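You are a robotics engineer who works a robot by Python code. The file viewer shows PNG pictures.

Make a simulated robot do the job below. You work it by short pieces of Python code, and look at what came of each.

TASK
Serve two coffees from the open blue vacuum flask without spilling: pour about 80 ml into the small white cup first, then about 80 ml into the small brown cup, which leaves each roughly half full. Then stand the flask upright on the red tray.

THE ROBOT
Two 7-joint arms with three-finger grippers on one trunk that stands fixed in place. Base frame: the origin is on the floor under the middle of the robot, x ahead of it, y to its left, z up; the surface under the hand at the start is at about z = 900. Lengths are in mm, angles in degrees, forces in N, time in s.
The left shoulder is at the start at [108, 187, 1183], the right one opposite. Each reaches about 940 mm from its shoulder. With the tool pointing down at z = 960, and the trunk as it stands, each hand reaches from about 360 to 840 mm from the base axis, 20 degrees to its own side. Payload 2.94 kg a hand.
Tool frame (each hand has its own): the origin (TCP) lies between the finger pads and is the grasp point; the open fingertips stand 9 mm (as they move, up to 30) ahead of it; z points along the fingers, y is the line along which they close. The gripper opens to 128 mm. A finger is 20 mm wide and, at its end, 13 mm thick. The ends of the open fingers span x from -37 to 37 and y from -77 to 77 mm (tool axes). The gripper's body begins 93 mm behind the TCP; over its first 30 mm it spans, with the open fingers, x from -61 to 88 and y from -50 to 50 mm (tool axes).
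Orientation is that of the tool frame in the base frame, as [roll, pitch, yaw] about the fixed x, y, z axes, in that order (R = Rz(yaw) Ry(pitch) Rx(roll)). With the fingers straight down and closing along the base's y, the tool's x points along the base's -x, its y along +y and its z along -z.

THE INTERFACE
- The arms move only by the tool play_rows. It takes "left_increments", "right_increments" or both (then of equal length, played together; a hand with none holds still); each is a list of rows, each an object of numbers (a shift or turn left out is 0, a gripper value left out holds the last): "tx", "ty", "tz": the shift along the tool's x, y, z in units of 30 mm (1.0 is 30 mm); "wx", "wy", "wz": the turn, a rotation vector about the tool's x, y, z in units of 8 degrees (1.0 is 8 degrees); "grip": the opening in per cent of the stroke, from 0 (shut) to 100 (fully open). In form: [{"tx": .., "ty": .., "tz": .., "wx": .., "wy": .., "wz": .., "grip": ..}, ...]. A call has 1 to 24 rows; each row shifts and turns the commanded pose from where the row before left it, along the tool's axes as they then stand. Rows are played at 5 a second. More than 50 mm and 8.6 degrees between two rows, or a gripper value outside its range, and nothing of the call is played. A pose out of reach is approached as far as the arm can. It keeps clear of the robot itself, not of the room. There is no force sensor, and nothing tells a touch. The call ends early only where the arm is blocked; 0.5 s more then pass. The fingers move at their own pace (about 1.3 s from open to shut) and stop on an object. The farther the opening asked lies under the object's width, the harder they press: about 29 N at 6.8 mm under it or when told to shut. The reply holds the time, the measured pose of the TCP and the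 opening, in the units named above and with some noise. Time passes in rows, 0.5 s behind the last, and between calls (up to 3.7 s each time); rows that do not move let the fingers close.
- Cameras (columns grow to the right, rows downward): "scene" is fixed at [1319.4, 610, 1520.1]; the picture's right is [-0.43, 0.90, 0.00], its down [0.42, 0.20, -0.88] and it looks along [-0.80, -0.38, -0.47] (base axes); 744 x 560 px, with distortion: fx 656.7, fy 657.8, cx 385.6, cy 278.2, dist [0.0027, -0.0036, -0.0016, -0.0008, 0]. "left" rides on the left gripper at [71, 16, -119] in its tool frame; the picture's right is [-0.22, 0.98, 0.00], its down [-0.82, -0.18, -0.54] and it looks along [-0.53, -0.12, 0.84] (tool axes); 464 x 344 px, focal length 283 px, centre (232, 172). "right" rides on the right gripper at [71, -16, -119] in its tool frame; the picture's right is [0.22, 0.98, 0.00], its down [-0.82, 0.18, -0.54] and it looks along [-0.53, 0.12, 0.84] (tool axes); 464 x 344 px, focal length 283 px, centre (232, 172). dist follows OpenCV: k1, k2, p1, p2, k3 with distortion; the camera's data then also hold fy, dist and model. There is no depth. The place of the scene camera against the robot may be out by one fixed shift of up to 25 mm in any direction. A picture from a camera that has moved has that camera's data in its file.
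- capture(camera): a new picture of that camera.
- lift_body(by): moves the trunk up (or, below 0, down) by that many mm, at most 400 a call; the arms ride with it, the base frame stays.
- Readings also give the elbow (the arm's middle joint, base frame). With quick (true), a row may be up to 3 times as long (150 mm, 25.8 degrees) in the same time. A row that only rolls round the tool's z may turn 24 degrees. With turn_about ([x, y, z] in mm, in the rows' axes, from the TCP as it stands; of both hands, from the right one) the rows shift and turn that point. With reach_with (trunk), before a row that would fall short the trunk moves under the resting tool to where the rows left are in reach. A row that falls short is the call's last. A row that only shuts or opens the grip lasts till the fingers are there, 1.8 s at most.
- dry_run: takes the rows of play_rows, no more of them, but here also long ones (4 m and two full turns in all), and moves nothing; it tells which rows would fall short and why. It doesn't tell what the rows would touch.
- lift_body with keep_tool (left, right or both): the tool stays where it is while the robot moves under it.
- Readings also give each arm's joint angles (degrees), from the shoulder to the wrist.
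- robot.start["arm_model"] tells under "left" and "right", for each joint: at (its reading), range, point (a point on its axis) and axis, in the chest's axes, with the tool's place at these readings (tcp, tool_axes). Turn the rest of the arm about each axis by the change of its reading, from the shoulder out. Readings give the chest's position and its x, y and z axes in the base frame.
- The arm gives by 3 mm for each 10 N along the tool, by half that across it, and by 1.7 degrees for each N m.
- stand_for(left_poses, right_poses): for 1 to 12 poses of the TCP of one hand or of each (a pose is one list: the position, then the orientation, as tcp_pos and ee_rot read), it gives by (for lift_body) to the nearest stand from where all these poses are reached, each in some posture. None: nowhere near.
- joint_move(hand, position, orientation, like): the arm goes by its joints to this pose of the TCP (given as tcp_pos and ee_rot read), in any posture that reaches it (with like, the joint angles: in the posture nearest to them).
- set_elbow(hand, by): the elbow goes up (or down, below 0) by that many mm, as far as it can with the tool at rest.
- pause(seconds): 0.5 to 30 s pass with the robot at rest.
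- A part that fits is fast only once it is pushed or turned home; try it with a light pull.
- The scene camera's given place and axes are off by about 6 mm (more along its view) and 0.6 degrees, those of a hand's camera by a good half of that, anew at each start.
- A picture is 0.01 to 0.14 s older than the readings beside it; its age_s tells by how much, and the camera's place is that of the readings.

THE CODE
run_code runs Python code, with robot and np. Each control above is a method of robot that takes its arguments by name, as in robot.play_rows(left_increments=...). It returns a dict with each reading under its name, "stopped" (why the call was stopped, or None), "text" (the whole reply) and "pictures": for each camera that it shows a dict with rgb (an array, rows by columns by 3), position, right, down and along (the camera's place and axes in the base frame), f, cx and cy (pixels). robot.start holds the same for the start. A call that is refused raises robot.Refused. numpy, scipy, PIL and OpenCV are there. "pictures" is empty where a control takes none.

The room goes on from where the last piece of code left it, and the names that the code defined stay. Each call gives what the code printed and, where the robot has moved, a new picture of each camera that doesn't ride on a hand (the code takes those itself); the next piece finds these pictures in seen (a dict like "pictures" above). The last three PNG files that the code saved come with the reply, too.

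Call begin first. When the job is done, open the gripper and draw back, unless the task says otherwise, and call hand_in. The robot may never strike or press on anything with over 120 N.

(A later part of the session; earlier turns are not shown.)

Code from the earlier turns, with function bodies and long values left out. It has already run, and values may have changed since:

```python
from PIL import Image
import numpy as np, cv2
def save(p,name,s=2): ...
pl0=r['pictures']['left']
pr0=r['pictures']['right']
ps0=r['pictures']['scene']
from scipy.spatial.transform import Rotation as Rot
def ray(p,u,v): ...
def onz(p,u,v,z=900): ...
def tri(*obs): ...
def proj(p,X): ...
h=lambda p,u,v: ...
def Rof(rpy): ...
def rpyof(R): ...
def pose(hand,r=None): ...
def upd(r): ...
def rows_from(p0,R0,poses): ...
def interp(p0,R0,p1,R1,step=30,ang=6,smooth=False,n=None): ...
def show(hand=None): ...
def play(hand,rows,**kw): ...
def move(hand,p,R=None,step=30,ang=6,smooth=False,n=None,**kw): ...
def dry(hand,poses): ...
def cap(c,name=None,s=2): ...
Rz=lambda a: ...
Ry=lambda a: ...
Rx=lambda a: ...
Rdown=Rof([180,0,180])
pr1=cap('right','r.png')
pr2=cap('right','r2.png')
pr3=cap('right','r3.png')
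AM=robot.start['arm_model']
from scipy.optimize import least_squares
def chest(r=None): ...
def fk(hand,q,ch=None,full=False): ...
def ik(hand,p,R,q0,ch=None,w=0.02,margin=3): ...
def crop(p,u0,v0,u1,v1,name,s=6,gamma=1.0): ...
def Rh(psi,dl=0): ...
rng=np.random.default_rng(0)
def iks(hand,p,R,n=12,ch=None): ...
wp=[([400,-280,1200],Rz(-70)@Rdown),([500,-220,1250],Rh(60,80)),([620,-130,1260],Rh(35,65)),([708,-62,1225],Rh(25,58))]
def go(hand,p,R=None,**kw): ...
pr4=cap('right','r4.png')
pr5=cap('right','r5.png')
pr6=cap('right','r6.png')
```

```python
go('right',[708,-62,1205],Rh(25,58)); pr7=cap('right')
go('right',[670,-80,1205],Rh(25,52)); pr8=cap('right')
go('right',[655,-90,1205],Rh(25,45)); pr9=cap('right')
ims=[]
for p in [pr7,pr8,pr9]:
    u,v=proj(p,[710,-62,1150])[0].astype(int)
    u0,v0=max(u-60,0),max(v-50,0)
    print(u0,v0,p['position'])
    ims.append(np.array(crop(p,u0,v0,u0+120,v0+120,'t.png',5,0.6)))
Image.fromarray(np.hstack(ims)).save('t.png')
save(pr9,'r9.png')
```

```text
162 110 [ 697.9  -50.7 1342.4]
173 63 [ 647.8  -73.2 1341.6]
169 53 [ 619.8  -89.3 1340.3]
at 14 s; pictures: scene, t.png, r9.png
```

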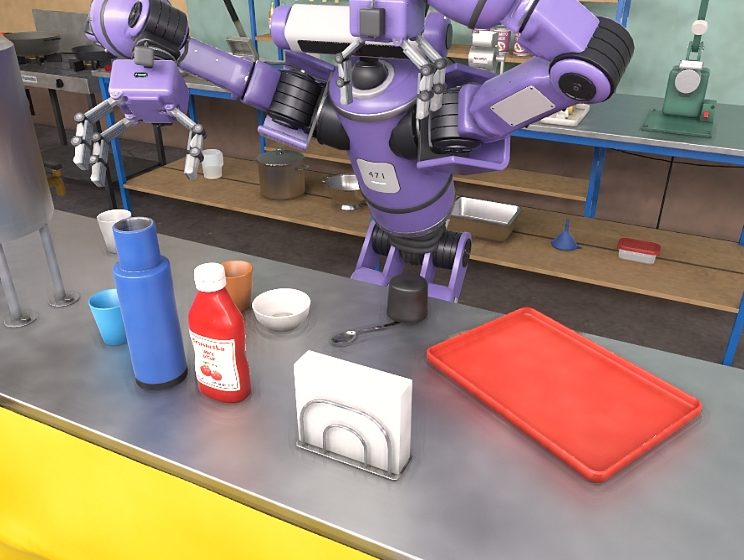

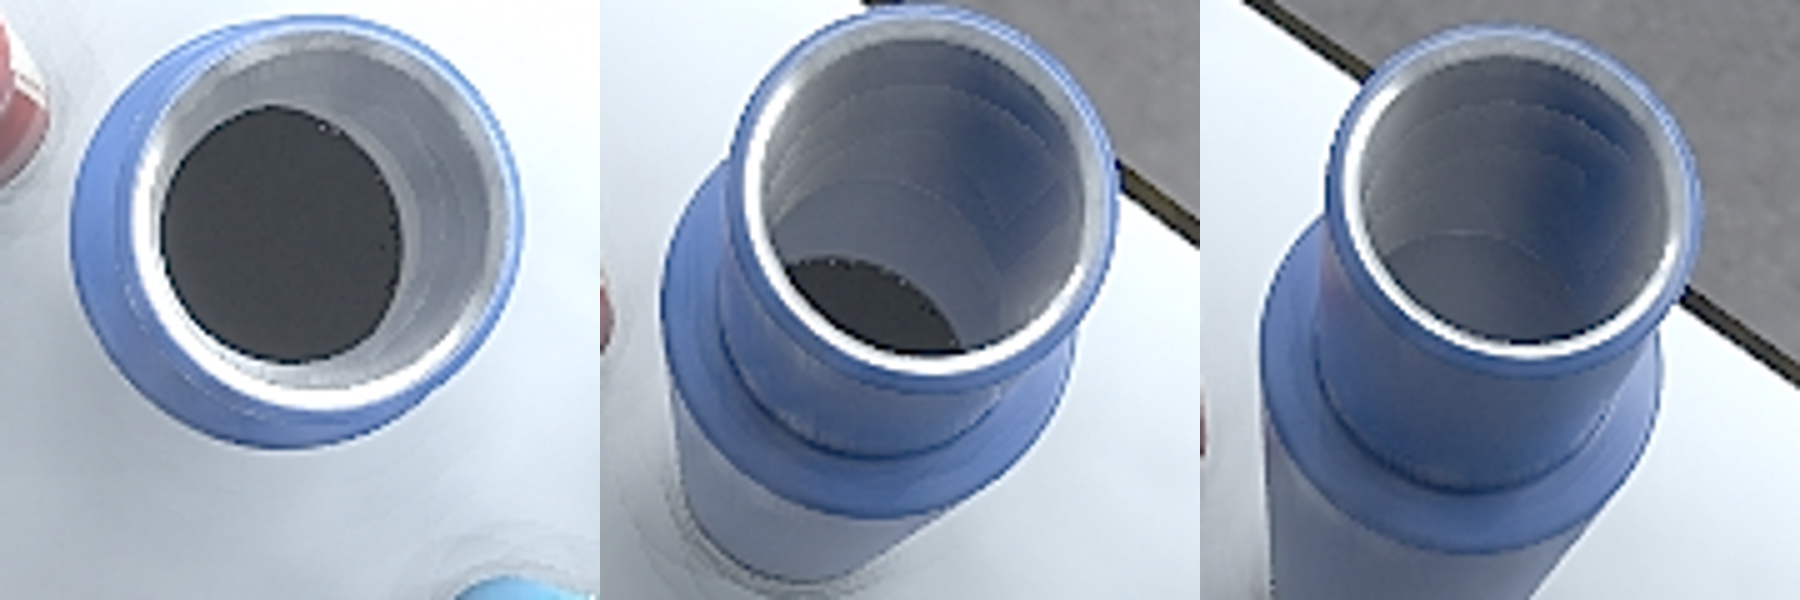

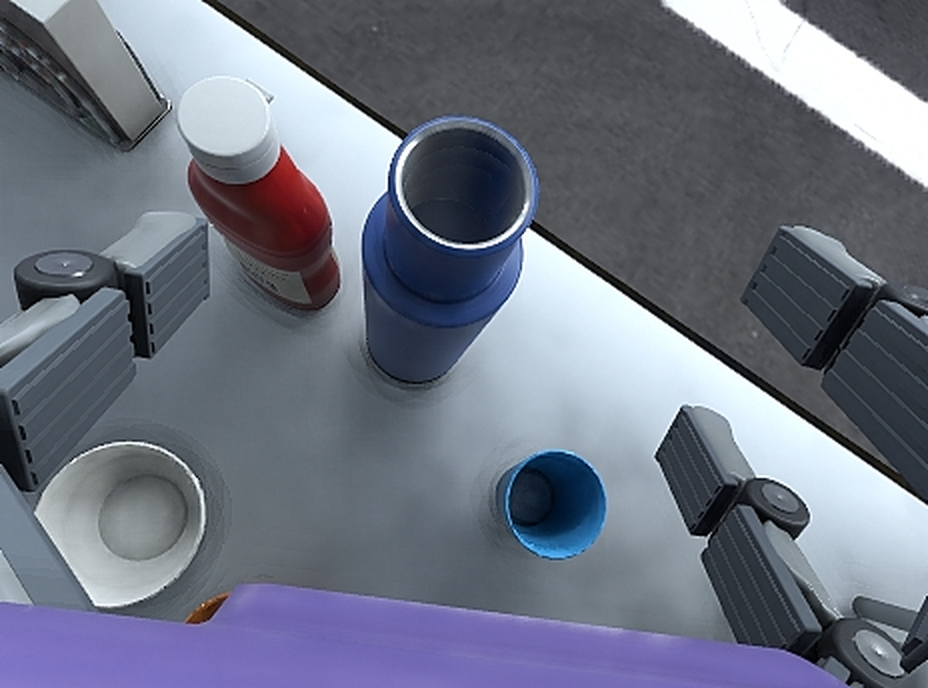

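```python
def cp(off,s,pts,dx=0): return np.array([[off[0]+(x-dx+.5)/s-.5,off[1]+(y+.5)/s-.5] for x,y in pts])
def circ_res(c,p,uv):
    # residual in px (approx) of image points vs horizontal circle c=(x,y,z,r)
    t=np.linspace(0,2*np.pi,721)
    Q=proj(p,np.stack([c[0]+c[3]*np.cos(t),c[1]+c[3]*np.sin(t),c[2]+0*t],1))
    out=[]
    for q in uv:
        i=np.argmin(((Q[:-1]-q)**2).sum(1)); d=Q[i+1]-Q[i-1 if i else -2]; d/=np.linalg.norm(d)
        out.append(d[0]*(q-Q[i])[1]-d[1]*(q-Q[i])[0])
    return np.array(out)
def fitc(c0,obs,fix={}):
    fr=[i for i in range(4) if i not in fix]
    def mk(x):
        c=np.array(c0,float); c[fr]=x
        for k,v in fix.items(): c[k]=v
        return c
    s=least_squares(lambda x:np.concatenate([circ_res(mk(x),p,uv) for p,uv in obs]),np.array(c0,float)[fr],loss='soft_l1',f_scale=0.5,diff_step=1e-4)
    return mk(s.x),float(np.sqrt(np.mean(s.fun**2)))
o7,o8,o9=(162,110),(173,63),(169,53)
top=fitc([710,-62,1150,26],[(pr7,cp(o7,5,[(315,28),(511,215),(325,410),(135,215)])),(pr8,cp(o8,5,[(915,18),(1104,190),(935,374),(745,195)],600)),(pr9,cp(o9,5,[(1505,38),(1688,200),(1520,357),(1342,190)],1200))])
print('steel/blue',top)
x,y=top[0][:2]
print('inner',fitc([710,-62,1150,22],[(pr7,cp(o7,5,[(320,50),(490,215),(320,388),(160,215)])),(pr8,cp(o8,5,[(915,38),(1084,190),(935,354),(763,195)],600)),(pr9,cp(o9,5,[(1505,56),(1667,200),(1520,342),(1361,190)],1200))]))
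print('outer',fitc([710,-62,1150,28],[(pr7,cp(o7,5,[(315,15),(523,215)])),(pr8,cp(o8,5,[(915,4),(1118,190),(935,392),(729,195)],600)),(pr9,cp(o9,5,[(1505,24),(1701,200),(1520,377),(1327,190)],1200))]))
print('liquid',fitc([710,-62,1050,30],[(pr7,cp(o7,5,[(275,106),(402,240),(290,363),(162,230)])),(pr8,cp(o8,5,[(790,265),(840,258),(900,278),(940,312),(962,350)],600))]))
print('neck low',fitc([710,-62,1090,22],[(pr8,cp(o8,5,[(770,225),(830,185),(880,178),(950,210),(995,280)],600)),(pr9,cp(o9,5,[(1390,270),(1440,238),(1490,231),(1550,255),(1595,320)],1200))],{0:x,1:y}))
print('shoulder',fitc([710,-62,1090,38],[(pr7,cp(o7,5,[(70,235),(285,449),(140,85)])),(pr8,cp(o8,5,[(661,310),(890,518),(1075,340),(720,460)],600)),(pr9,cp(o9,5,[(1260,350),(1475,552),(1662,365),(1320,495)],1200))]))
print('neck base',fitc([710,-62,1100,28],[(pr8,cp(o8,5,[(722,330),(780,425),(880,458),(970,420)],600)),(pr9,cp(o9,5,[(1318,370),(1375,460),(1475,492),(1570,458)],1200))],{0:x,1:y}))
```

```text
steel/blue (array([ 714.7,  -60.6, 1160.3,   24.3]), 0.6525229504673774)
inner (array([ 714.8,  -60.7, 1159.5,   21.7]), 0.7296848358315725)
outer (array([ 714.6,  -60.5, 1159.8,   26.4]), 0.6496838811578511)
liquid (array([ 717.5,  -61. , 1025.7,   28.5]), 1.1133756514379551)
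neck low (array([ 714.7,  -60.6, 1102.6,   22.4]), 0.9870312216161785)
shoulder (array([ 713.5,  -60.6, 1099.2,   36.4]), 0.5669982057682372)
neck base (array([ 714.7,  -60.6, 1097.9,   26.2]), 0.7185500642172246)
at 14 s; pictures: none, as the robot has not moved
```

```python
print('pan corner',tri(h(pr1,240,522),h(pr2,165,486),h(pr3,160,600)), onz(*h(pr1,240,522)))
print('tap bottom',tri(h(pr1,421,445),h(pr2,394,426),h(pr4,554,541)))
print('tap knee',tri(h(pr1,420,486),h(pr2,390,466),h(pr4,565,578)))
print('tap root',tri(h(pr1,482,504),h(pr2,450,497),h(pr4,634,557)))
print('lever end',tri(h(pr1,372,555),h(pr2,326,538),h(ps0,120,331)))
print('brown',tri(h(pr0,630,220),h(pr5,259,365)), 'blue',tri(h(pr0,436,379),h(pr4,677,71),h(pr5,533,313),h(pr6,544,500)))
def fkq(hand,q,ch):
    m=AMn[hand]; R=np.eye(3); t=np.zeros(3); pts=[]; ax=[]
    for i in range(7):
        a=m['a'][i]; p=m['p'][i]; K=m['K'][i]
        pts.append(R@p+t); ax.append(R@a)
        th=np.radians(q[i]-m['at'][i]); Ri=np.eye(3)+np.sin(th)*K+(1-np.cos(th))*(K@K)
        t=t+R@(p-Ri@p); R=R@Ri
    c,C=ch
    return C@(R@m['tcp']+t)+c, C@R@m['T'], np.array(pts)@C.T+c, np.array(ax)@C.T
AMn={}
for hd in ['left','right']:
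    m=AM[hd]; a=np.array(m['axis']); a/=np.linalg.norm(a,axis=1)[:,None]
    U,_,V=np.linalg.svd(np.array(m['tool_axes']).T)
    AMn[hd]=dict(a=a,p=np.array(m['point']),at=np.array(m['at']),tcp=np.array(m['tcp']),T=U@V,rg=np.array(m['range']),K=[np.array([[0,-x[2],x[1]],[x[2],0,-x[0]],[-x[1],x[0],0]]) for x in a])
def ikq(hand,p,R,q,ch=None,it=40,null=0.0):
    ch=ch or chest(); q=np.array(q,float); rg=AMn[hand]['rg']; mid=rg.mean(1); hw=(rg[:,1]-rg[:,0])/2
    for k in range(it):
        P,RR,pts,ax=fkq(hand,q,ch)
        e=np.r_[(p-P)/250,Rot.from_matrix(R@RR.T).as_rotvec()]
        J=np.vstack([np.cross(ax,P-pts).T/250,ax.T])
        Jp=J.T@np.linalg.inv(J@J.T+1e-4*np.eye(6))
        dq=Jp@e
        if null and k<it-6:
            g=-np.sign(q-mid)*np.exp(-(hw-abs(q-mid))/12)
            dq+=null*(np.eye(7)-Jp@J)@g
        n=np.abs(dq).max()
        if n>0.3: dq*=0.3/n
        q=np.clip(q+np.degrees(dq),rg[:,0],rg[:,1])
        if n<1e-4 and not null: break
    P,RR,pts,ax=fkq(hand,q,ch)
    err=np.linalg.norm(np.r_[p-P,250*Rot.from_matrix(R@RR.T).as_rotvec()])
    return q,err,(hw-abs(q-mid)).min(),pts
LIP=115.;RL=22.
def pourpose(cup,phi,beta,th,back=12,zl=1000):
    R=Rz(phi)@Ry(th)@Rh(beta)
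    lip=np.array([cup[0]-back*np.cos(np.radians(phi)),cup[1]-back*np.sin(np.radians(phi)),zl])
    return lip-Rz(phi)@Ry(th)@np.array([RL,0,LIP]),R
W=np.array([397,-452,977.]);B=np.array([490,-84,977.])
def track(hand,q,poses,ch=None):
    mm=99
    for p,R in poses:
        q,e,m,pts=ikq(hand,p,R,q,ch,it=14,null=0.3)
        if e>3: return None
        mm=min(mm,m)
    return q,mm,pts
qg=ikq('right',np.array([714,-60,1045.]),Rh(30),[72,68,-50,117,-19,-33,-89])[0]; print(qg)
import time; t0=time.time()
for nm,cup in [('W',W),('B',B)]:
  for phi in [-120,-90,-60,-30,0,30,60,90,120,150]:
    for beta in [90,60,30,0,-30,-60,-90,-120]:
        psi=phi+beta
        if not -70<=psi<=100: continue
        p0,R0=pourpose(cup,phi,beta,0,zl=1200); p1,_=pourpose(cup,phi,beta,80); p0[:2]=p1[:2]
        ps=interp(np.array([714,-60,1100.]),Rh(30),p0,R0,40,10)+interp(p0,R0,*pourpose(cup,phi,beta,86),40,10)
        o=track('right',qg,ps)
        if o and o[1]>5: print(nm,phi,beta,'q',o[0].round(),'m %.0f'%o[1],'elb',o[2][3].round(),'wr',o[2][5].round())
print(time.time()-t0)
```

```text
pan corner (array([ 430.1, -811. ,  912. ]), [2.2, 2.6, 4.6]) [ 429.8 -827.8  900. ]
tap bottom (array([ 492.2, -483. , 1042.7]), [0.2, 0.3, 0.3])
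tap knee (array([ 493.6, -482.2, 1081.9]), [1.2, 0.7, 0.7])
tap root (array([ 542.7, -478.8, 1079.9]), [1.0, 0.7, 1.7])
lever end (array([ 473. , -503.4, 1125.8]), [6.7, 9.0, 15.2])
brown (array([486.8, -84.8, 967.8]), [0.8, 0.8]) blue (array([ 661.4, -199.3,  974. ]), [2.6, 3.3, 1.4, 2.7])
[ 73.1  67.8 -50.  116.8 -18.3 -32.7 -89.1]
W -30 90 q [-33.  51.  47. 114. -15.  75. -15.] m 9 elb [-144. -483. 1085.] wr [ 167. -594. 1014.]
W 0 60 q [-39.  72.  60.  99. -31.  97. -17.] m 11 elb [ -53. -541. 1173.] wr [ 260. -658. 1133.]
W 30 30 q [-45.  83.  72.  98. -55. 104. -35.] m 11 elb [   4. -552. 1221.] wr [ 333. -626. 1219.]
W 30 0 q [-42.  71.  81. 122. -79.  95. -22.] m 6 elb [ -61. -537. 1194.] wr [ 272. -524. 1251.]
W 60 0 q [-40.  80.  77. 107. -79.  95. -59.] m 16 elb [  -9. -552. 1205.] wr [ 325. -577. 1251.]
W 60 -30 q [ -34.   60.   77.  129. -101.   78.  -54.] m 12 elb [-103. -517. 1131.] wr [ 223. -516. 1219.]
W 90 -30 q [-31.  70.  71. 110. -84.  72. -93.] m 16 elb [ -48. -543. 1149.] wr [ 278. -595. 1219.]
W 90 -60 q [ -19.   48.   66.  119.  -88.   53. -105.] m 15 elb [-111. -483. 1024.] wr [ 191. -589. 1133.]
W 120 -60 q [ -10.   65.   57.   95.  -59.   67. -141.] m 20 elb [ -13. -538. 1056.] wr [ 287. -673. 1133.]
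W 120 -90 q [  15.   41.   63.   92.  -61.   75. -150.] m 17 elb [  39. -452.  895.] wr [ 255. -682. 1014.]
W 120 -120 q [  47.  104.  -89.   84.  -98. -108.  -64.] m 7 elb [ 166. -552. 1195.] wr [ 279. -659.  895.]
W 150 -90 q [  29.   56.   45.   66.  -49.   99. -162.] m 10 elb [ 143. -499.  954.] wr [ 389. -722. 1014.]
W 150 -120 q [  39.   40.   56.   61.  -44.  102. -160.] m 12 elb [ 189. -426.  886.] wr [ 398. -690.  895.]
B -120 90 q [ 52.  -5. -42. 111. -81. -92. -44.] m 11 elb [ 217. -100.  823.] wr [ 348.  146. 1014.]
B -90 60 q [  48.  -14.  -37.  138.  -49. -105.  -79.] m 5 elb [183. -54. 829.] wr [ 284.   53. 1133.]
B 0 90 q [ 21.  91. -17. 134.   3.  41. -33.] m 6 elb [ 150. -557. 1131.] wr [ 362. -322. 1014.]
B 30 60 q [-17. 125.  29. 116.  -5.  65. -30.] m 15 elb [ 235. -490. 1308.] wr [ 475. -331. 1133.]
B 60 30 q [-16. 134.  41. 109. -33.  76. -30.] m 13 elb [ 266. -450. 1340.] wr [ 522. -267. 1219.]
B 60 0 q [-24. 124.  65. 129. -69.  74.   2.] m 6 elb [ 236. -488. 1310.] wr [ 418. -209. 1251.]
B 90 0 q [ 93.  87. -45. 122. -78.  95. -30.] m 20 elb [ 298. -501. 1197.] wr [ 490. -229. 1251.]
B 90 -30 q [ -23.  117.   60.  139. -103.   63.  -13.] m 5 elb [ 206. -512. 1290.] wr [ 371. -227. 1219.]
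B 120 -30 q [ 74.  93. -32. 127. -92.  66. -61.] m 17 elb [ 246. -528. 1190.] wr [ 458. -267. 1219.]
B 120 -60 q [ -13.  109.   31.  135. -149.   21.  -15.] m 9 elb [ 168. -538. 1253.] wr [ 380. -305. 1133.]
B 150 -60 q [  56.   87.  -25.  115.  -63.   36. -121.] m 26 elb [ 235. -533. 1131.] wr [ 505. -331. 1133.]
B 150 -90 q [  35.   51.    5.  112.  -63.   41. -144.] m 23 elb [ 177. -460.  915.] wr [ 482. -354. 1014.]
B 150 -120 q [  49.   72.  -44.  102. -134.  -52.  -65.] m 7 elb [ 236. -505. 1021.] wr [ 491. -322.  895.]
15.031566619873047
at 14 s; pictures: none, as the robot has not moved
```

```python
ch0=chest()
r=upd(robot.lift_body(by=165)); print(r['text'])
ch1=chest()
def search(ch,q0):
    qg=ikq('right',np.array([714,-60,1045.]),Rh(30),q0,ch,null=0.1)
    print('grasp',qg[0],qg[1],qg[3][3]); qg=qg[0]
    for nm,cup in [('W',W),('B',B)]:
      for phi in [-120,-90,-60,-30,0,30,60,90,120,150]:
        for beta in [90,60,30,0,-30,-60,-90]:
            psi=phi+beta
            if not -70<=psi<=100: continue
            p0,R0=pourpose(cup,phi,beta,0,zl=1200); p1,_=pourpose(cup,phi,beta,80); p0[:2]=p1[:2]
            ps=interp(np.array([714,-60,1100.]),Rh(30),p0,R0,40,10)+interp(p0,R0,*pourpose(cup,phi,beta,86),40,10)
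            o=track('right',qg,ps,ch)
            if o and o[1]>5: print(nm,phi,beta,'q',o[0].round(),'m %.0f'%o[1],'elb',o[2][3].round(),'wr',o[2][5].round())
search(ch1,[50,50,-30,100,-10,-50,-100])
```

```text
time: 16.7
left_tcp_pos: [383.5, 162.4, 1431.5]
left_ee_rot: [-179.8, -0.2, 180.0]
left_grip_width: 128.1
left_joint angles: [113.8, 73.4, -55.4, 106.6, 125.4, -115.1, 70.5]
left_elbow: [258.0, 432.1, 1511.9]
right_tcp_pos: [660.3, -88.2, 1368.4]
right_ee_rot: [-179.7, -44.9, 24.8]
right_grip_width: 127.9
right_joint angles: [98.3, 65.2, -59.2, 98.1, -99.4, 68.2, 34.5]
right_elbow: [309.7, -417.0, 1437.1]
trunk travel left (down, up): [-540.0, 7.0]
chest position: [-6.7, -0.1, 1335.3]
chest axes: [[0.9878, 0.0, -0.1558], [0.0, 1.0, -0.0001], [0.1558, 0.0001, 0.9878]]
grasp [ 36.4  32.3 -33.3  84.1 -41.8  -4.5 -96.9] 7.539786815961994e-14 [ 219.2 -352.3 1065.3]
W -120 90 q [ -8.  22. -14. 120. -67. -51. -14.] m 13 elb [ -64. -330. 1000.] wr [ 255. -222. 1014.]
W -120 60 q [  0.  11.   0. 132. -23. -74. -60.] m 12 elb [  -9. -270.  975.] wr [ 287. -231. 1133.]
W -90 90 q [-26.  20.   4. 125. -68.  -1.  -4.] m 8 elb [-177. -320. 1043.] wr [ 159. -324. 1014.]
W -60 90 q [-34.  46.   7. 114. -11.  33. -43.] m 19 elb [-182. -452. 1150.] wr [ 127. -460. 1014.]
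W -30 90 q [-27.  70.  -4.  91.  -3.  72. -45.] m 32 elb [ -86. -536. 1229.] wr [ 167. -594. 1014.]
W -30 60 q [-38.  65.  22. 110. -46.  55.  -6.] m 19 elb [-140. -522. 1246.] wr [ 176. -562. 1133.]
W 0 90 q [ 15.  81. -54.  60.  -2. 109. -54.] m 6 elb [  73. -550. 1250.] wr [ 269. -690. 1014.]
W 0 60 q [-18.  89.  -9.  84. -25.  82. -40.] m 30 elb [  -2. -563. 1322.] wr [ 260. -658. 1133.]
W 0 30 q [-31.  75.  26. 107. -71.  78.  -5.] m 20 elb [ -77. -550. 1280.] wr [ 254. -571. 1219.]
W 30 30 q [ -5. 100. -17.  88. -51.  78. -48.] m 22 elb [  44. -559. 1381.] wr [ 333. -626. 1219.]
W 30 0 q [-32.  80.  28. 114. -97.  77. -19.] m 22 elb [ -60. -556. 1307.] wr [ 272. -524. 1251.]
W 30 -90 q [ -20.   52.  -20.  126.  -57.  -94. -161.] m 7 elb [-104. -477. 1126.] wr [ 167. -310. 1014.]
W 60 0 q [-33. 102.  14.  98. -75.  59. -60.] m 14 elb [  27. -555. 1408.] wr [ 325. -577. 1251.]
W 60 -30 q [ -36.   70.   30.  120. -124.   59.  -44.] m 23 elb [-111. -538. 1266.] wr [ 223. -516. 1219.]
W 60 -60 q [ -53.   86.   12.  126.  -22.  -45. -147.] m 9 elb [ -84. -552. 1361.] wr [ 150. -467. 1133.]
W 60 -90 q [ -33.   65.   -9.  116.  -67.  -59. -135.] m 15 elb [-128. -519. 1222.] wr [ 127. -444. 1014.]
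W 90 -30 q [-43.  96.  21. 100. -75.  29. -96.] m 8 elb [ -11. -559. 1390.] wr [ 278. -595. 1219.]
W 90 -60 q [ -32.   61.   24.  104.  -87.   21. -115.] m 34 elb [-129. -515. 1212.] wr [ 191. -589. 1133.]
W 90 -90 q [  -3.   14.   54.   95.  -79.   52. -164.] m 8 elb [ -43. -311.  989.] wr [ 159. -580. 1014.]
W 120 -60 q [  -5.   59.   22.   78.  -64.   60. -158.] m 6 elb [ -12. -517. 1156.] wr [ 287. -673. 1133.]
B -120 90 q [ 31.  -3. -49.  82. -76. -88. -11.] m 20 elb [ 164. -137. 1002.] wr [ 348.  146. 1014.]
B -90 90 q [ 16.  12. -53. 108. -71. -61. -18.] m 26 elb [  81. -244.  975.] wr [ 252.   44. 1014.]
B -90 60 q [ 19.   3. -43. 118. -36. -82. -50.] m 15 elb [ 103. -186.  977.] wr [ 284.   53. 1133.]
B -60 90 q [ -4.  20. -36. 122. -38. -14. -48.] m 11 elb [ -40. -306.  987.] wr [ 220.  -92. 1014.]
B -60 60 q [  7.  16. -35. 135.  -4. -65. -78.] m 9 elb [  30. -277.  976.] wr [ 243.  -69. 1133.]
B -60 30 q [  21.   -5.  -25.  128.   -4. -110.  -92.] m 5 elb [ 110. -144.  982.] wr [ 316.  -20. 1219.]
B -30 90 q [  8.  53. -42. 121.  -5.  12. -54.] m 13 elb [  45. -473. 1093.] wr [ 260. -226. 1014.]
B 0 90 q [ 26.  66. -53. 104. -12.  51. -38.] m 31 elb [ 131. -509. 1174.] wr [ 362. -322. 1014.]
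B 0 60 q [ 65.  81. -93. 122. -19.  21. -22.] m 10 elb [ 204. -518. 1331.] wr [ 353. -290. 1133.]
B 30 60 q [ 50.  71. -62.  98. -41.  71. -17.] m 36 elb [ 212. -503. 1255.] wr [ 475. -331. 1133.]
B 30 30 q [ 76.  79. -86. 118. -66.  52.  10.] m 11 elb [ 236. -499. 1359.] wr [ 426. -258. 1219.]
B 60 30 q [ 67.  68. -68.  98. -67.  83. -22.] m 32 elb [ 267. -473. 1300.] wr [ 522. -267. 1219.]
B 60 0 q [  69.   74.  -70.  122. -100.   74.    4.] m 16 elb [ 248. -491. 1326.] wr [ 418. -209. 1251.]
B 90 0 q [ 70.  70. -68. 107. -94.  77. -37.] m 36 elb [ 268. -475. 1314.] wr [ 490. -229. 1251.]
B 90 -30 q [  57.   77.  -65.  129. -135.   64.  -13.] m 15 elb [ 211. -512. 1300.] wr [ 371. -227. 1219.]
B 90 -60 q [  63.   76.  -94.  135.  -12.  -69. -156.] m 9 elb [ 222. -506. 1301.] wr [ 284. -221. 1133.]
B 90 -90 q [  25.   61.  -65.  122.  -59.  -70. -156.] m 12 elb [ 123. -495. 1145.] wr [ 252. -212. 1014.]
B 120 -30 q [  59.   74.  -62.  111. -110.   49.  -64.] m 32 elb [ 227. -501. 1294.] wr [ 458. -267. 1219.]
B 120 -60 q [  21.   64.  -29.  116. -139.   29.  -64.] m 25 elb [ 114. -510. 1166.] wr [ 380. -305. 1133.]
B 120 -90 q [   3.   24.   -0.  105.  -84.   24. -157.] m 15 elb [  12. -345.  997.] wr [ 348. -314. 1014.]
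B 150 -60 q [  38.   57.  -35.   91.  -71.   41. -141.] m 31 elb [ 200. -471. 1166.] wr [ 505. -331. 1133.]
at 17 s; pictures: scene
```

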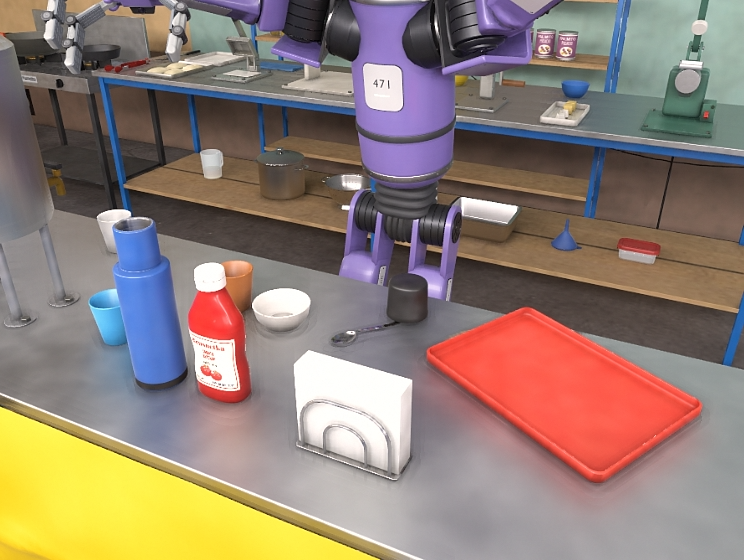

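```python
wp=[([500,-90,1250],Rh(50,62)),([490,-88,1090],Rh(50,60)),([440,-130,1090],Rh(55,45))]
print(dry('right',wp))
go('right',*wp[0]); pr10=cap('right')
go('right',*wp[1]); pr11=cap('right','r11.png'); show('right')
go('right',*wp[2]); pr12=cap('right','r12.png'); show('right')
```

```text
every row is in reach
right [489.6, -87.5, 1089.6] [-179.6, -30.1, 49.9] grip 127.9 q [72.2, 71.4, -66.6, 124.0, -106.0, 55.5, 22.3] elb [261.5, -477.8, 1335.9]
t 20.3 chest [-9.7, -0.0, 1336.5] stopped None
right [441.3, -129.6, 1089.8] [179.5, -45.0, 55.3] grip 127.9 q [57.4, 88.2, -63.9, 134.0, -109.9, 29.9, 13.1] elb [160.5, -536.6, 1356.5]
t 21.4 chest [-9.5, 0.5, 1336.6] stopped None
at 21 s; pictures: scene, r11.png, r12.png
```

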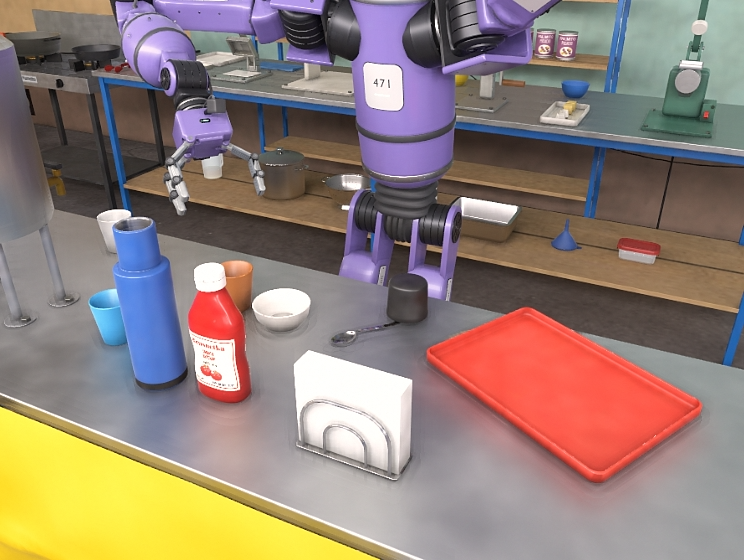

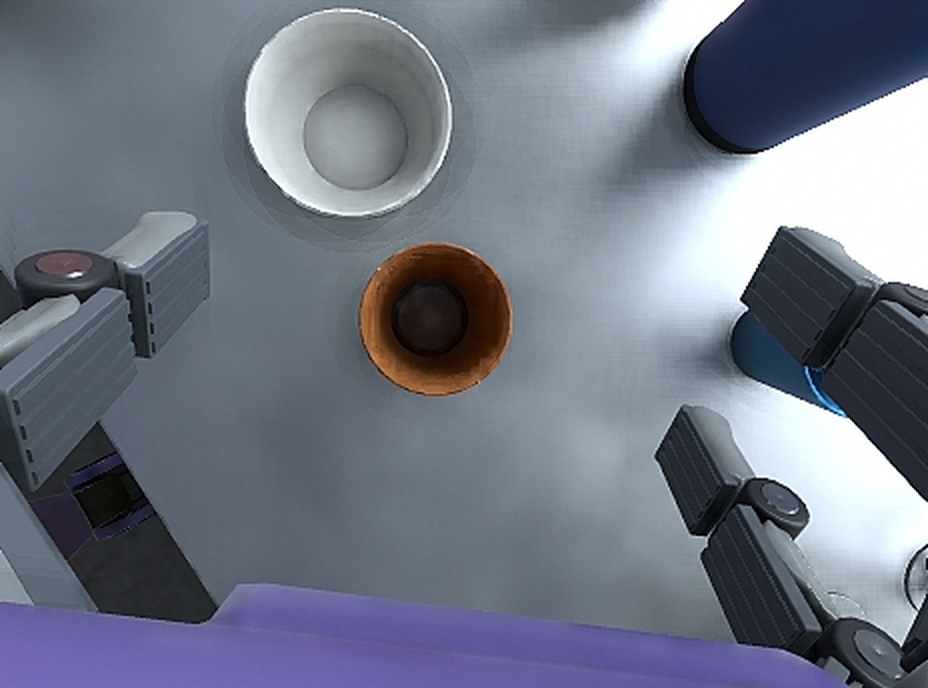

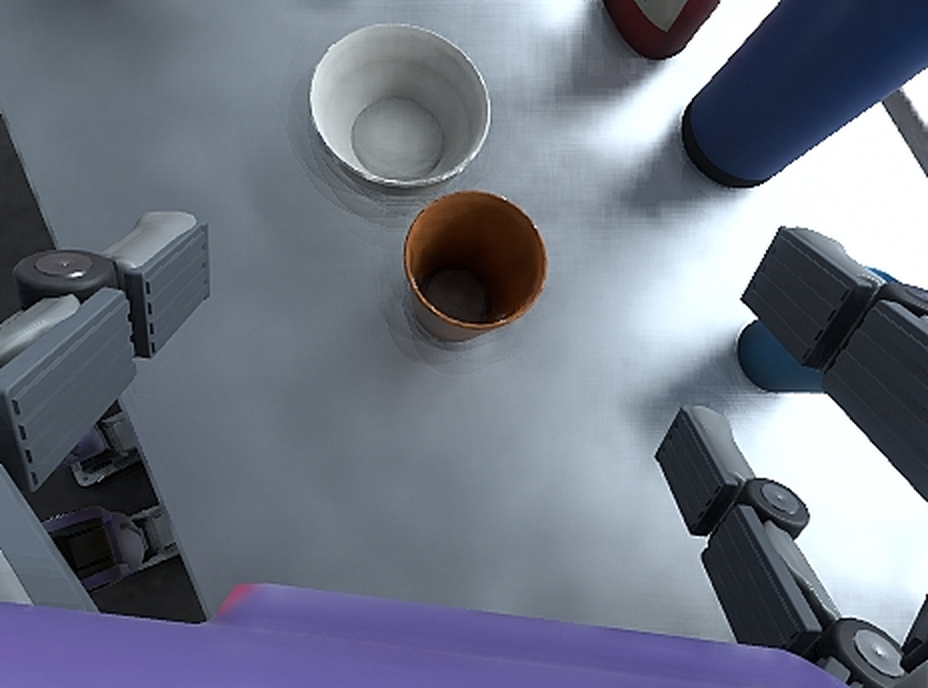

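```python
F=np.array([714,-60.5])
def gp(d,z=1045,psi=30,dl=10):
    R=Rh(psi,dl); return np.array([F[0],F[1],z])-d*R[:,2],R
wp=[([520,-110,1180],Rh(70,30)),([560,-110,1150],Rh(70,10)),([570,-130,1130],Rh(45,10)),(gp(150)[0]+[0,0,30],Rh(30,10))]
print(dry('right',wp))
for w in wp:
    go('right',*w); show('right')
pr13=cap('right','r13.png')
```

```text
every row is in reach
right [519.7, -109.5, 1180.8] [-179.8, -59.9, 69.8] grip 127.9 q [57.8, 81.5, -51.6, 114.1, -53.4, 33.8, -47.1] elb [193.5, -518.0, 1330.9]
t 23.1 chest [-9.7, -0.1, 1335.2] stopped None
right [559.7, -112.3, 1148.8] [179.7, -80.0, 70.4] grip 127.9 q [38.2, 64.8, -34.0, 100.6, -37.0, 36.6, -77.4] elb [188.1, -497.6, 1202.7]
t 24.4 chest [-9.3, -0.3, 1335.2] stopped None
right [570.3, -127.2, 1129.7] [-178.8, -79.9, 43.8] grip 127.9 q [39.7, 74.4, -49.1, 116.3, -42.2, -4.5, -66.2] elb [167.5, -522.3, 1250.8]
t 25.9 chest [-9.4, -0.2, 1335.1] stopped None
right [585.7, -136.9, 1101.3] [178.3, -80.1, 31.5] grip 127.9 q [45.8, 71.8, -62.1, 119.0, -33.3, -28.8, -74.3] elb [192.8, -509.3, 1249.3]
t 26.9 chest [-8.9, -0.7, 1336.1] stopped None
at 27 s; pictures: scene, r13.png
```

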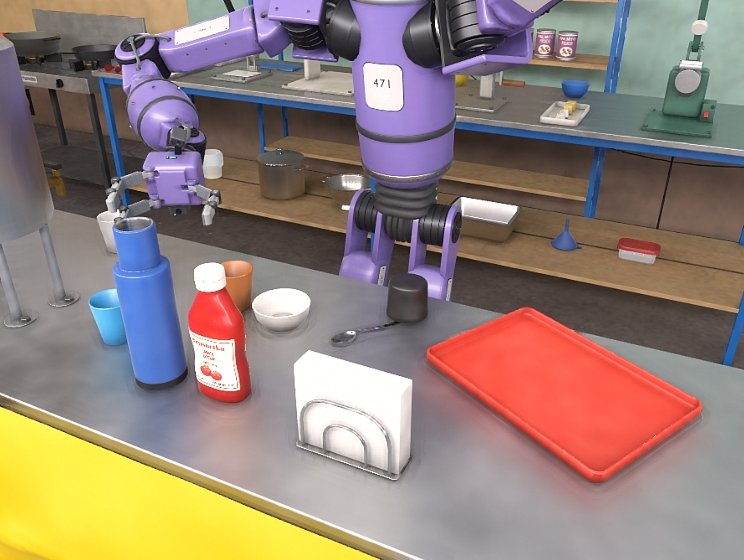

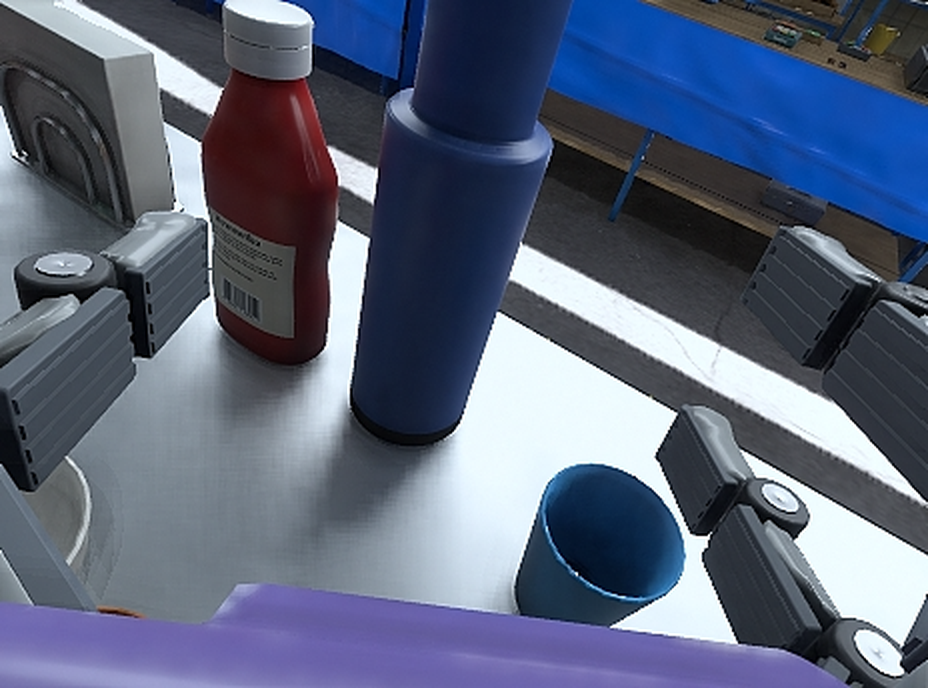

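```python
from scipy.ndimage import map_coordinates, gaussian_filter
def corr(p,x):
    q=dict(p); M=np.stack([p['right'],p['down'],p['along']],1); U,_,V=np.linalg.svd(M); M=U@V
    q['position']=p['position']+M@x[:3]; M2=M@Rot.from_rotvec(np.radians(x[3:6])).as_matrix()
    q['right'],q['down'],q['along']=M2.T; return q
def cpts(c,t): return np.stack([c[0]+c[3]*np.cos(t),c[1]+c[3]*np.sin(t),c[2]+0*t],1)
def edges(p,c,win=4,n=48,arc=None,outer=True,frac=0.5,gam=0.6,minc=4):
    img=255*(p['rgb']/255.)**gam
    t=np.linspace(0,2*np.pi,n,endpoint=False)
    if arc is not None:
        az=np.arctan2(p['position'][1]-c[1],p['position'][0]-c[0]); t=az+np.radians(np.linspace(arc[0],arc[1],n))
    Q=proj(p,cpts(c,t)); Q2=proj(p,cpts(c,t+.01)); T=Q2-Q; T/=np.linalg.norm(T,axis=1)[:,None]
    N=np.stack([T[:,1],-T[:,0]],1); C=proj(p,c[:3])[0]; N*=np.sign(((Q-C)*N).sum(1))[:,None]
    s=np.arange(-win-.5,win+.51,.25); out=[]
    for q,nn,tt in zip(Q,N,T):
        P=q+s[:,None]*nn
        if P.min()<1 or P[:,0].max()>img.shape[1]-2 or P[:,1].max()>img.shape[0]-2: continue
        pr=np.mean([np.stack([map_coordinates(img[...,k],[(P+o*tt)[:,1],(P+o*tt)[:,0]],order=1) for k in range(3)],1) for o in (-1,0,1)],0)
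        g=np.linalg.norm(pr[4:]-pr[:-4],axis=1); ss=s[2:-2]
        pk=[i for i in range(1,len(g)-1) if g[i]>=g[i-1] and g[i]>g[i+1] and g[i]>frac*g.max() and g[i]>minc]
        if not pk: continue
        i=pk[-1] if outer else max(pk,key=lambda i:g[i])
        d=(g[i-1]-g[i+1])/(2*(g[i-1]-2*g[i]+g[i+1]))
        out.append(q+(ss[i]+.25*d)*nn)
    return np.array(out).reshape(-1,2)
def cres(c,p,uv):
    if len(uv)==0: return np.zeros(0)
    Q=proj(p,cpts(c,np.linspace(0,2*np.pi,181)))
    i=((Q[None,:-1]-uv[:,None])**2).sum(2).argmin(1); d=Q[i+1]-Q[(i-1)%180]; d/=np.linalg.norm(d,axis=1)[:,None]
    e=uv-Q[i]; return d[:,0]*e[:,1]-d[:,1]*e[:,0]
PIC=dict(pr0=pr0,pr1=pr1,pr2=pr2,pr3=pr3,pr4=pr4,pr5=pr5,pr6=pr6,pr7=pr7,pr8=pr8,pr9=pr9,pr10=pr10,pr11=pr11,pr12=pr12,pr13=pr13,pl0=pl0,ps0=ps0)
CIR=dict(white=[397,-452,976,33.5],brown=[488,-85,974,34],blue=[660,-200,976,34],bowl=[499,22,942,51],ftop=[714.6,-60.5,1158,26.5],fbase=[713,-60.5,902,36])
VIEW=dict(white=['pr1','pr2','pr3','pr4'],brown=['pr0','pr5','pr10','pr11','pr12'],blue=['pr0','pr4','pr5','pr6','pr7','pr9','pr13'],bowl=['pr6','pr10','pr11','pr12'],ftop=['pr8','pr9','pr7','pr6'],fbase=['pr13','pr11','pr12','pr0','pr9'])
ARC=dict(fbase=(-70,70),ftop=(90,270),white=(70,290),brown=(70,290),blue=(70,290),bowl=(70,290))
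CAL=dict(r=np.zeros(6),l=np.zeros(6),s=np.zeros(6))
def BA(obs,cams='r'):
    names=list(CIR)
    def un(x):
        cal=dict(CAL); 
        for i,k in enumerate(cams): cal[k]=x[6*i:6*i+6]
        o=6*len(cams)
        return cal,{k:x[o+4*i:o+4*i+4] for i,k in enumerate(names)}
    def f(x):
        cal,cs=un(x); P={v:corr(PIC[v],cal[v[1]]) for v in set(o[1] for o in obs)}
        out=[cres(cs[k],P[v],uv)*0.3 for k,v,uv in obs]
        for k in cams: out.append(cal[k]/(np.array([3,3,3,.4,.4,.4]) if k!='s' else np.array([20,20,20,.7,.7,.7]))*0.15)
        return np.concatenate(out)
    x0=np.concatenate([CAL[k] for k in cams]+[np.array(CIR[k],float) for k in names])
    def jac(x):
        f0=f(x); return np.stack([(f(x+np.eye(len(x))[i]*0.02)-f0)/0.02 for i in range(len(x))],1)
    s=least_squares(f,x0,jac=jac,loss='cauchy',f_scale=0.2,max_nfev=25)
    cal,cs=un(s.x); CAL.update(cal); CIR.update(cs); return np.median(np.abs(s.fun))/0.3
np.set_printoptions(precision=2,suppress=True)
for win in [6,4,2.5]:
    obs=[(k,v,edges(corr(PIC[v],CAL[v[1]]),np.array(CIR[k],float),win,32,ARC[k])) for k in CIR for v in VIEW[k]]
    print(BA(obs),CAL['r'])
for k in CIR: print(k,CIR[k])
def sheet(items,name,S=300):
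    ims=[]
    for p,cs,uv,lab in items:
        t=np.linspace(0,2*np.pi,40); Q=np.vstack([proj(p,cpts(c,t)) for c in cs]); m=(Q.max(0)+Q.min(0))/2; w=(Q.max(0)-Q.min(0)).max()*0.65
        s=S/(2*w); A=np.array([[s,0,S/2-s*m[0]],[0,s,S/2-s*m[1]]])
        im=cv2.warpAffine((255*(p['rgb']/255.)**0.6).astype(np.uint8),A,(S,S),flags=cv2.INTER_CUBIC)
        for q in Q: cv2.circle(im,tuple(np.round(A@np.r_[q,1]).astype(int).tolist()),1,(255,0,0),-1)
        for q in (uv if uv is not None else []): cv2.circle(im,tuple(np.round(A@np.r_[q,1]).astype(int).tolist()),1,(0,255,0),-1)
        cv2.putText(im,lab,(4,14),0,0.5,(255,255,0),1); ims.append(im)
    k=min(len(ims),max(1,1800//S))
    while len(ims)%k: ims.append(np.zeros_like(ims[0]))
    Image.fromarray(np.vstack([np.hstack(ims[i:i+k]) for i in range(0,len(ims),k)])).save(name)
sheet([(corr(PIC[v],CAL[v[1]]),[CIR[k]],uv,k+v) for k,v,uv in obs],'t.png',250)
```

```text
0.2975934386242715 [-2.97  0.61  3.03 -0.1   0.35  0.08]
0.2819692815369577 [-3.05  0.84  3.14 -0.07  0.35  0.08]
0.27836209548768526 [-3.04  0.74  3.1  -0.08  0.35  0.07]
white [ 399.64 -456.95  974.7    33.54]
brown [486.66 -86.06 976.9   33.08]
blue [ 659.4  -199.62  977.27   33.37]
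bowl [500.87  19.05 940.66  49.3 ]
ftop [ 712.74  -59.76 1156.17   26.9 ]
fbase [713.47 -59.59 904.31  37.37]
at 27 s; pictures: t.png
```

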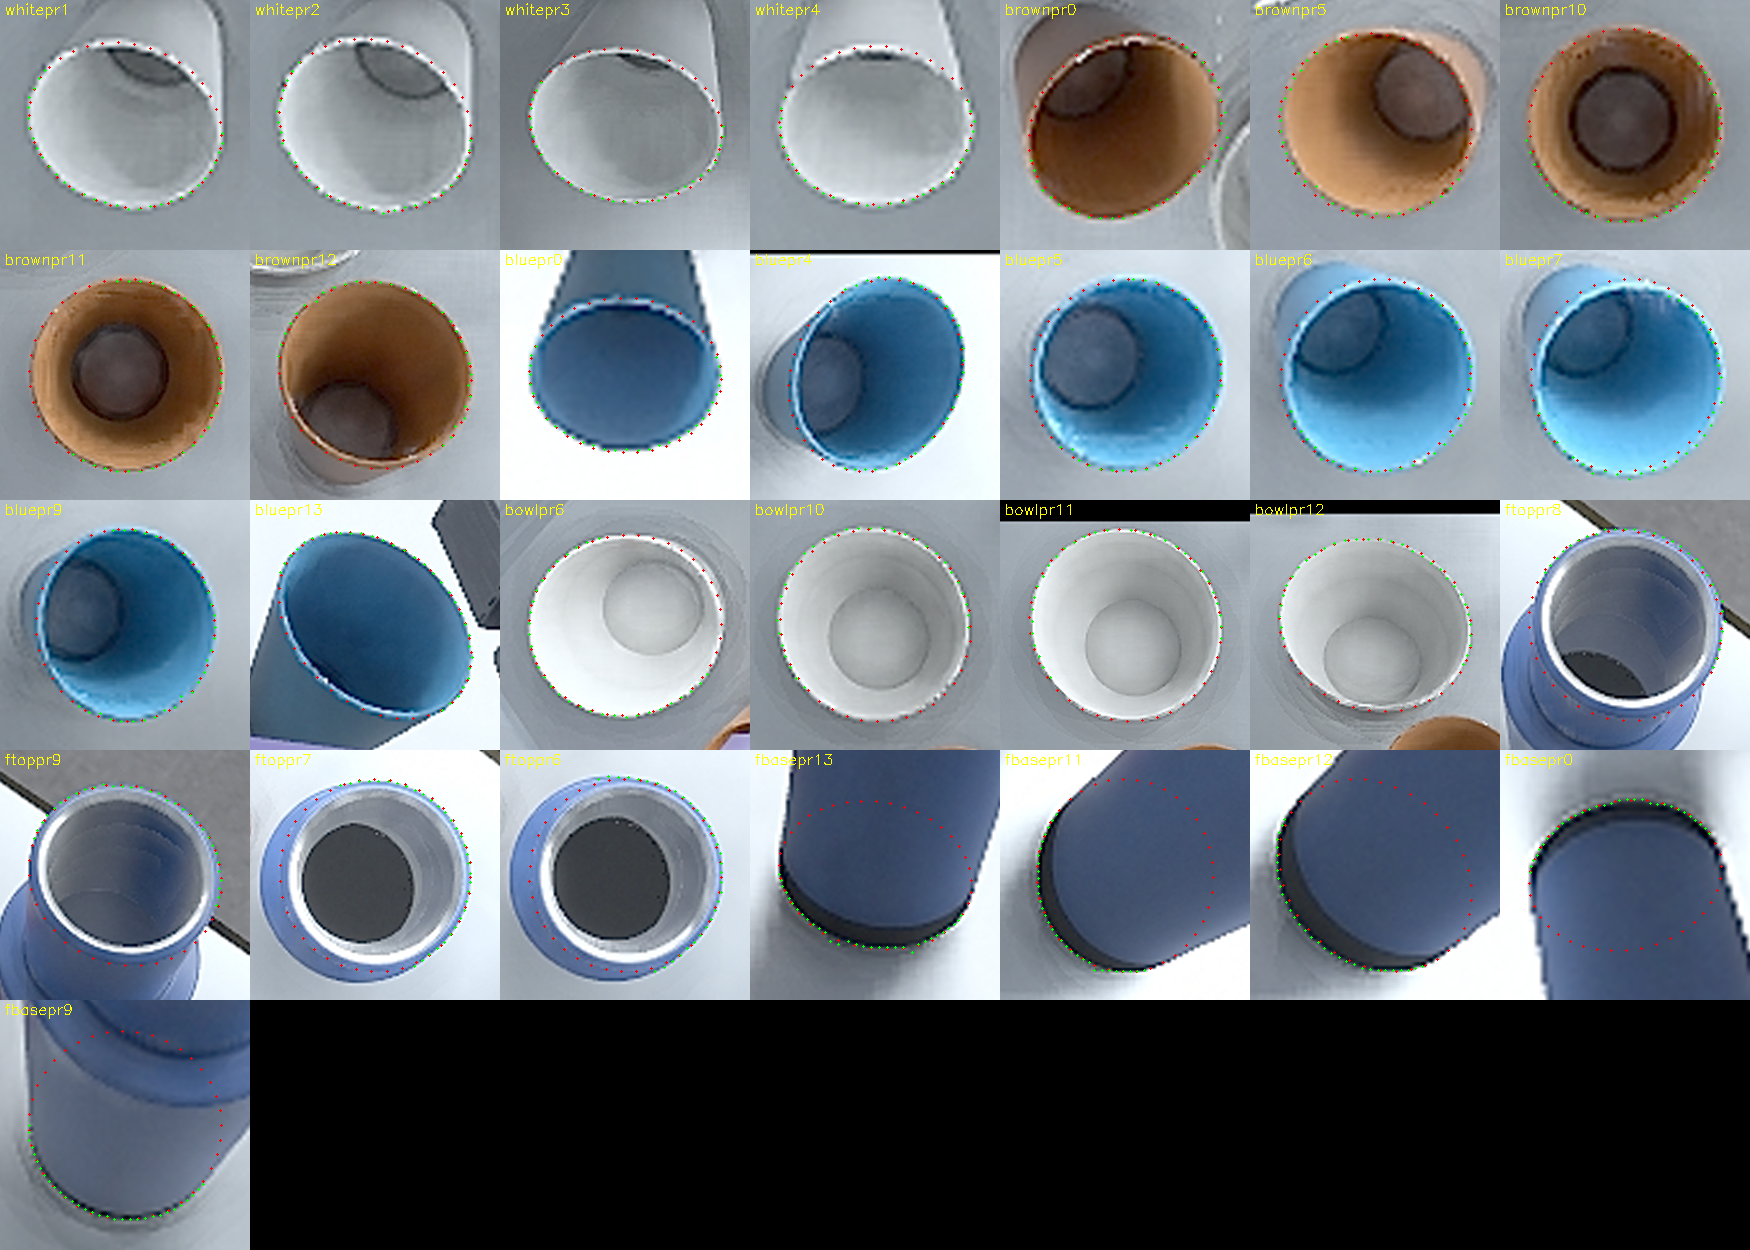

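```python
PC=lambda v:corr(PIC[v],CAL[v[1]])
def fit2(c0,views,arc,win=(4,2.5,2),free=(2,3),outer=False,**kw):
    c=np.array(c0,float); free=list(free)
    for w in win:
        ob=[(p,edges(p,c,w,32,a if a else arc,outer=outer,**kw)) for p,a in views]
        def f(x):
            cc=c.copy(); cc[free]=x; return np.concatenate([cres(cc,p,uv) for p,uv in ob])
        def jac(x):
            f0=f(x); return np.stack([(f(x+np.eye(len(x))[i]*0.05)-f0)/0.05 for i in range(len(x))],1)
        s=least_squares(f,c[free],jac=jac,loss='cauchy',f_scale=0.5); c[free]=s.x
    return c,np.median(abs(s.fun)),ob
items=[]
for k,vs in [('brown',[('pr10',(0,350)),('pr11',(0,350)),('pr12',(110,250)),('pr5',(90,270)),('pr0',(130,230))]),('blue',[('pr5',(40,320)),('pr6',(110,250)),('pr7',(110,250)),('pr9',(90,270)),('pr4',(100,260))]),('white',[('pr1',(140,220)),('pr2',(120,240)),('pr3',(160,200))])]:
    c,e,ob=fit2([*CIR[k][:2],906,23],[(PC(v),a) for v,a in vs],None,outer=True,frac=0.6,minc=3); print(k,c,e)
    items+=[(p,[CIR[k],c],uv,k) for p,uv in ob]
c,e,ob=fit2([713,-59.7,1025,28.5],[(PC('pr6'),(0,350)),(PC('pr7'),(100,260)),(PC('pr8'),(140,220))],None); print('liquid',c,e)
items+=[(p,[CIR['ftop'],c],uv,'liq') for p,uv in ob]
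sheet(items,'t.png',300)
```

```text
brown [486.66 -86.06 907.81  21.78] 0.39126906810571976
blue [ 659.4  -199.62  910.6    21.42] 0.5178235590806926
white [ 399.64 -456.95  901.83   21.96] 0.1205485669227718
liquid [ 713.    -59.7  1022.26   31.54] 0.4677046664616838
at 27 s; pictures: t.png
```

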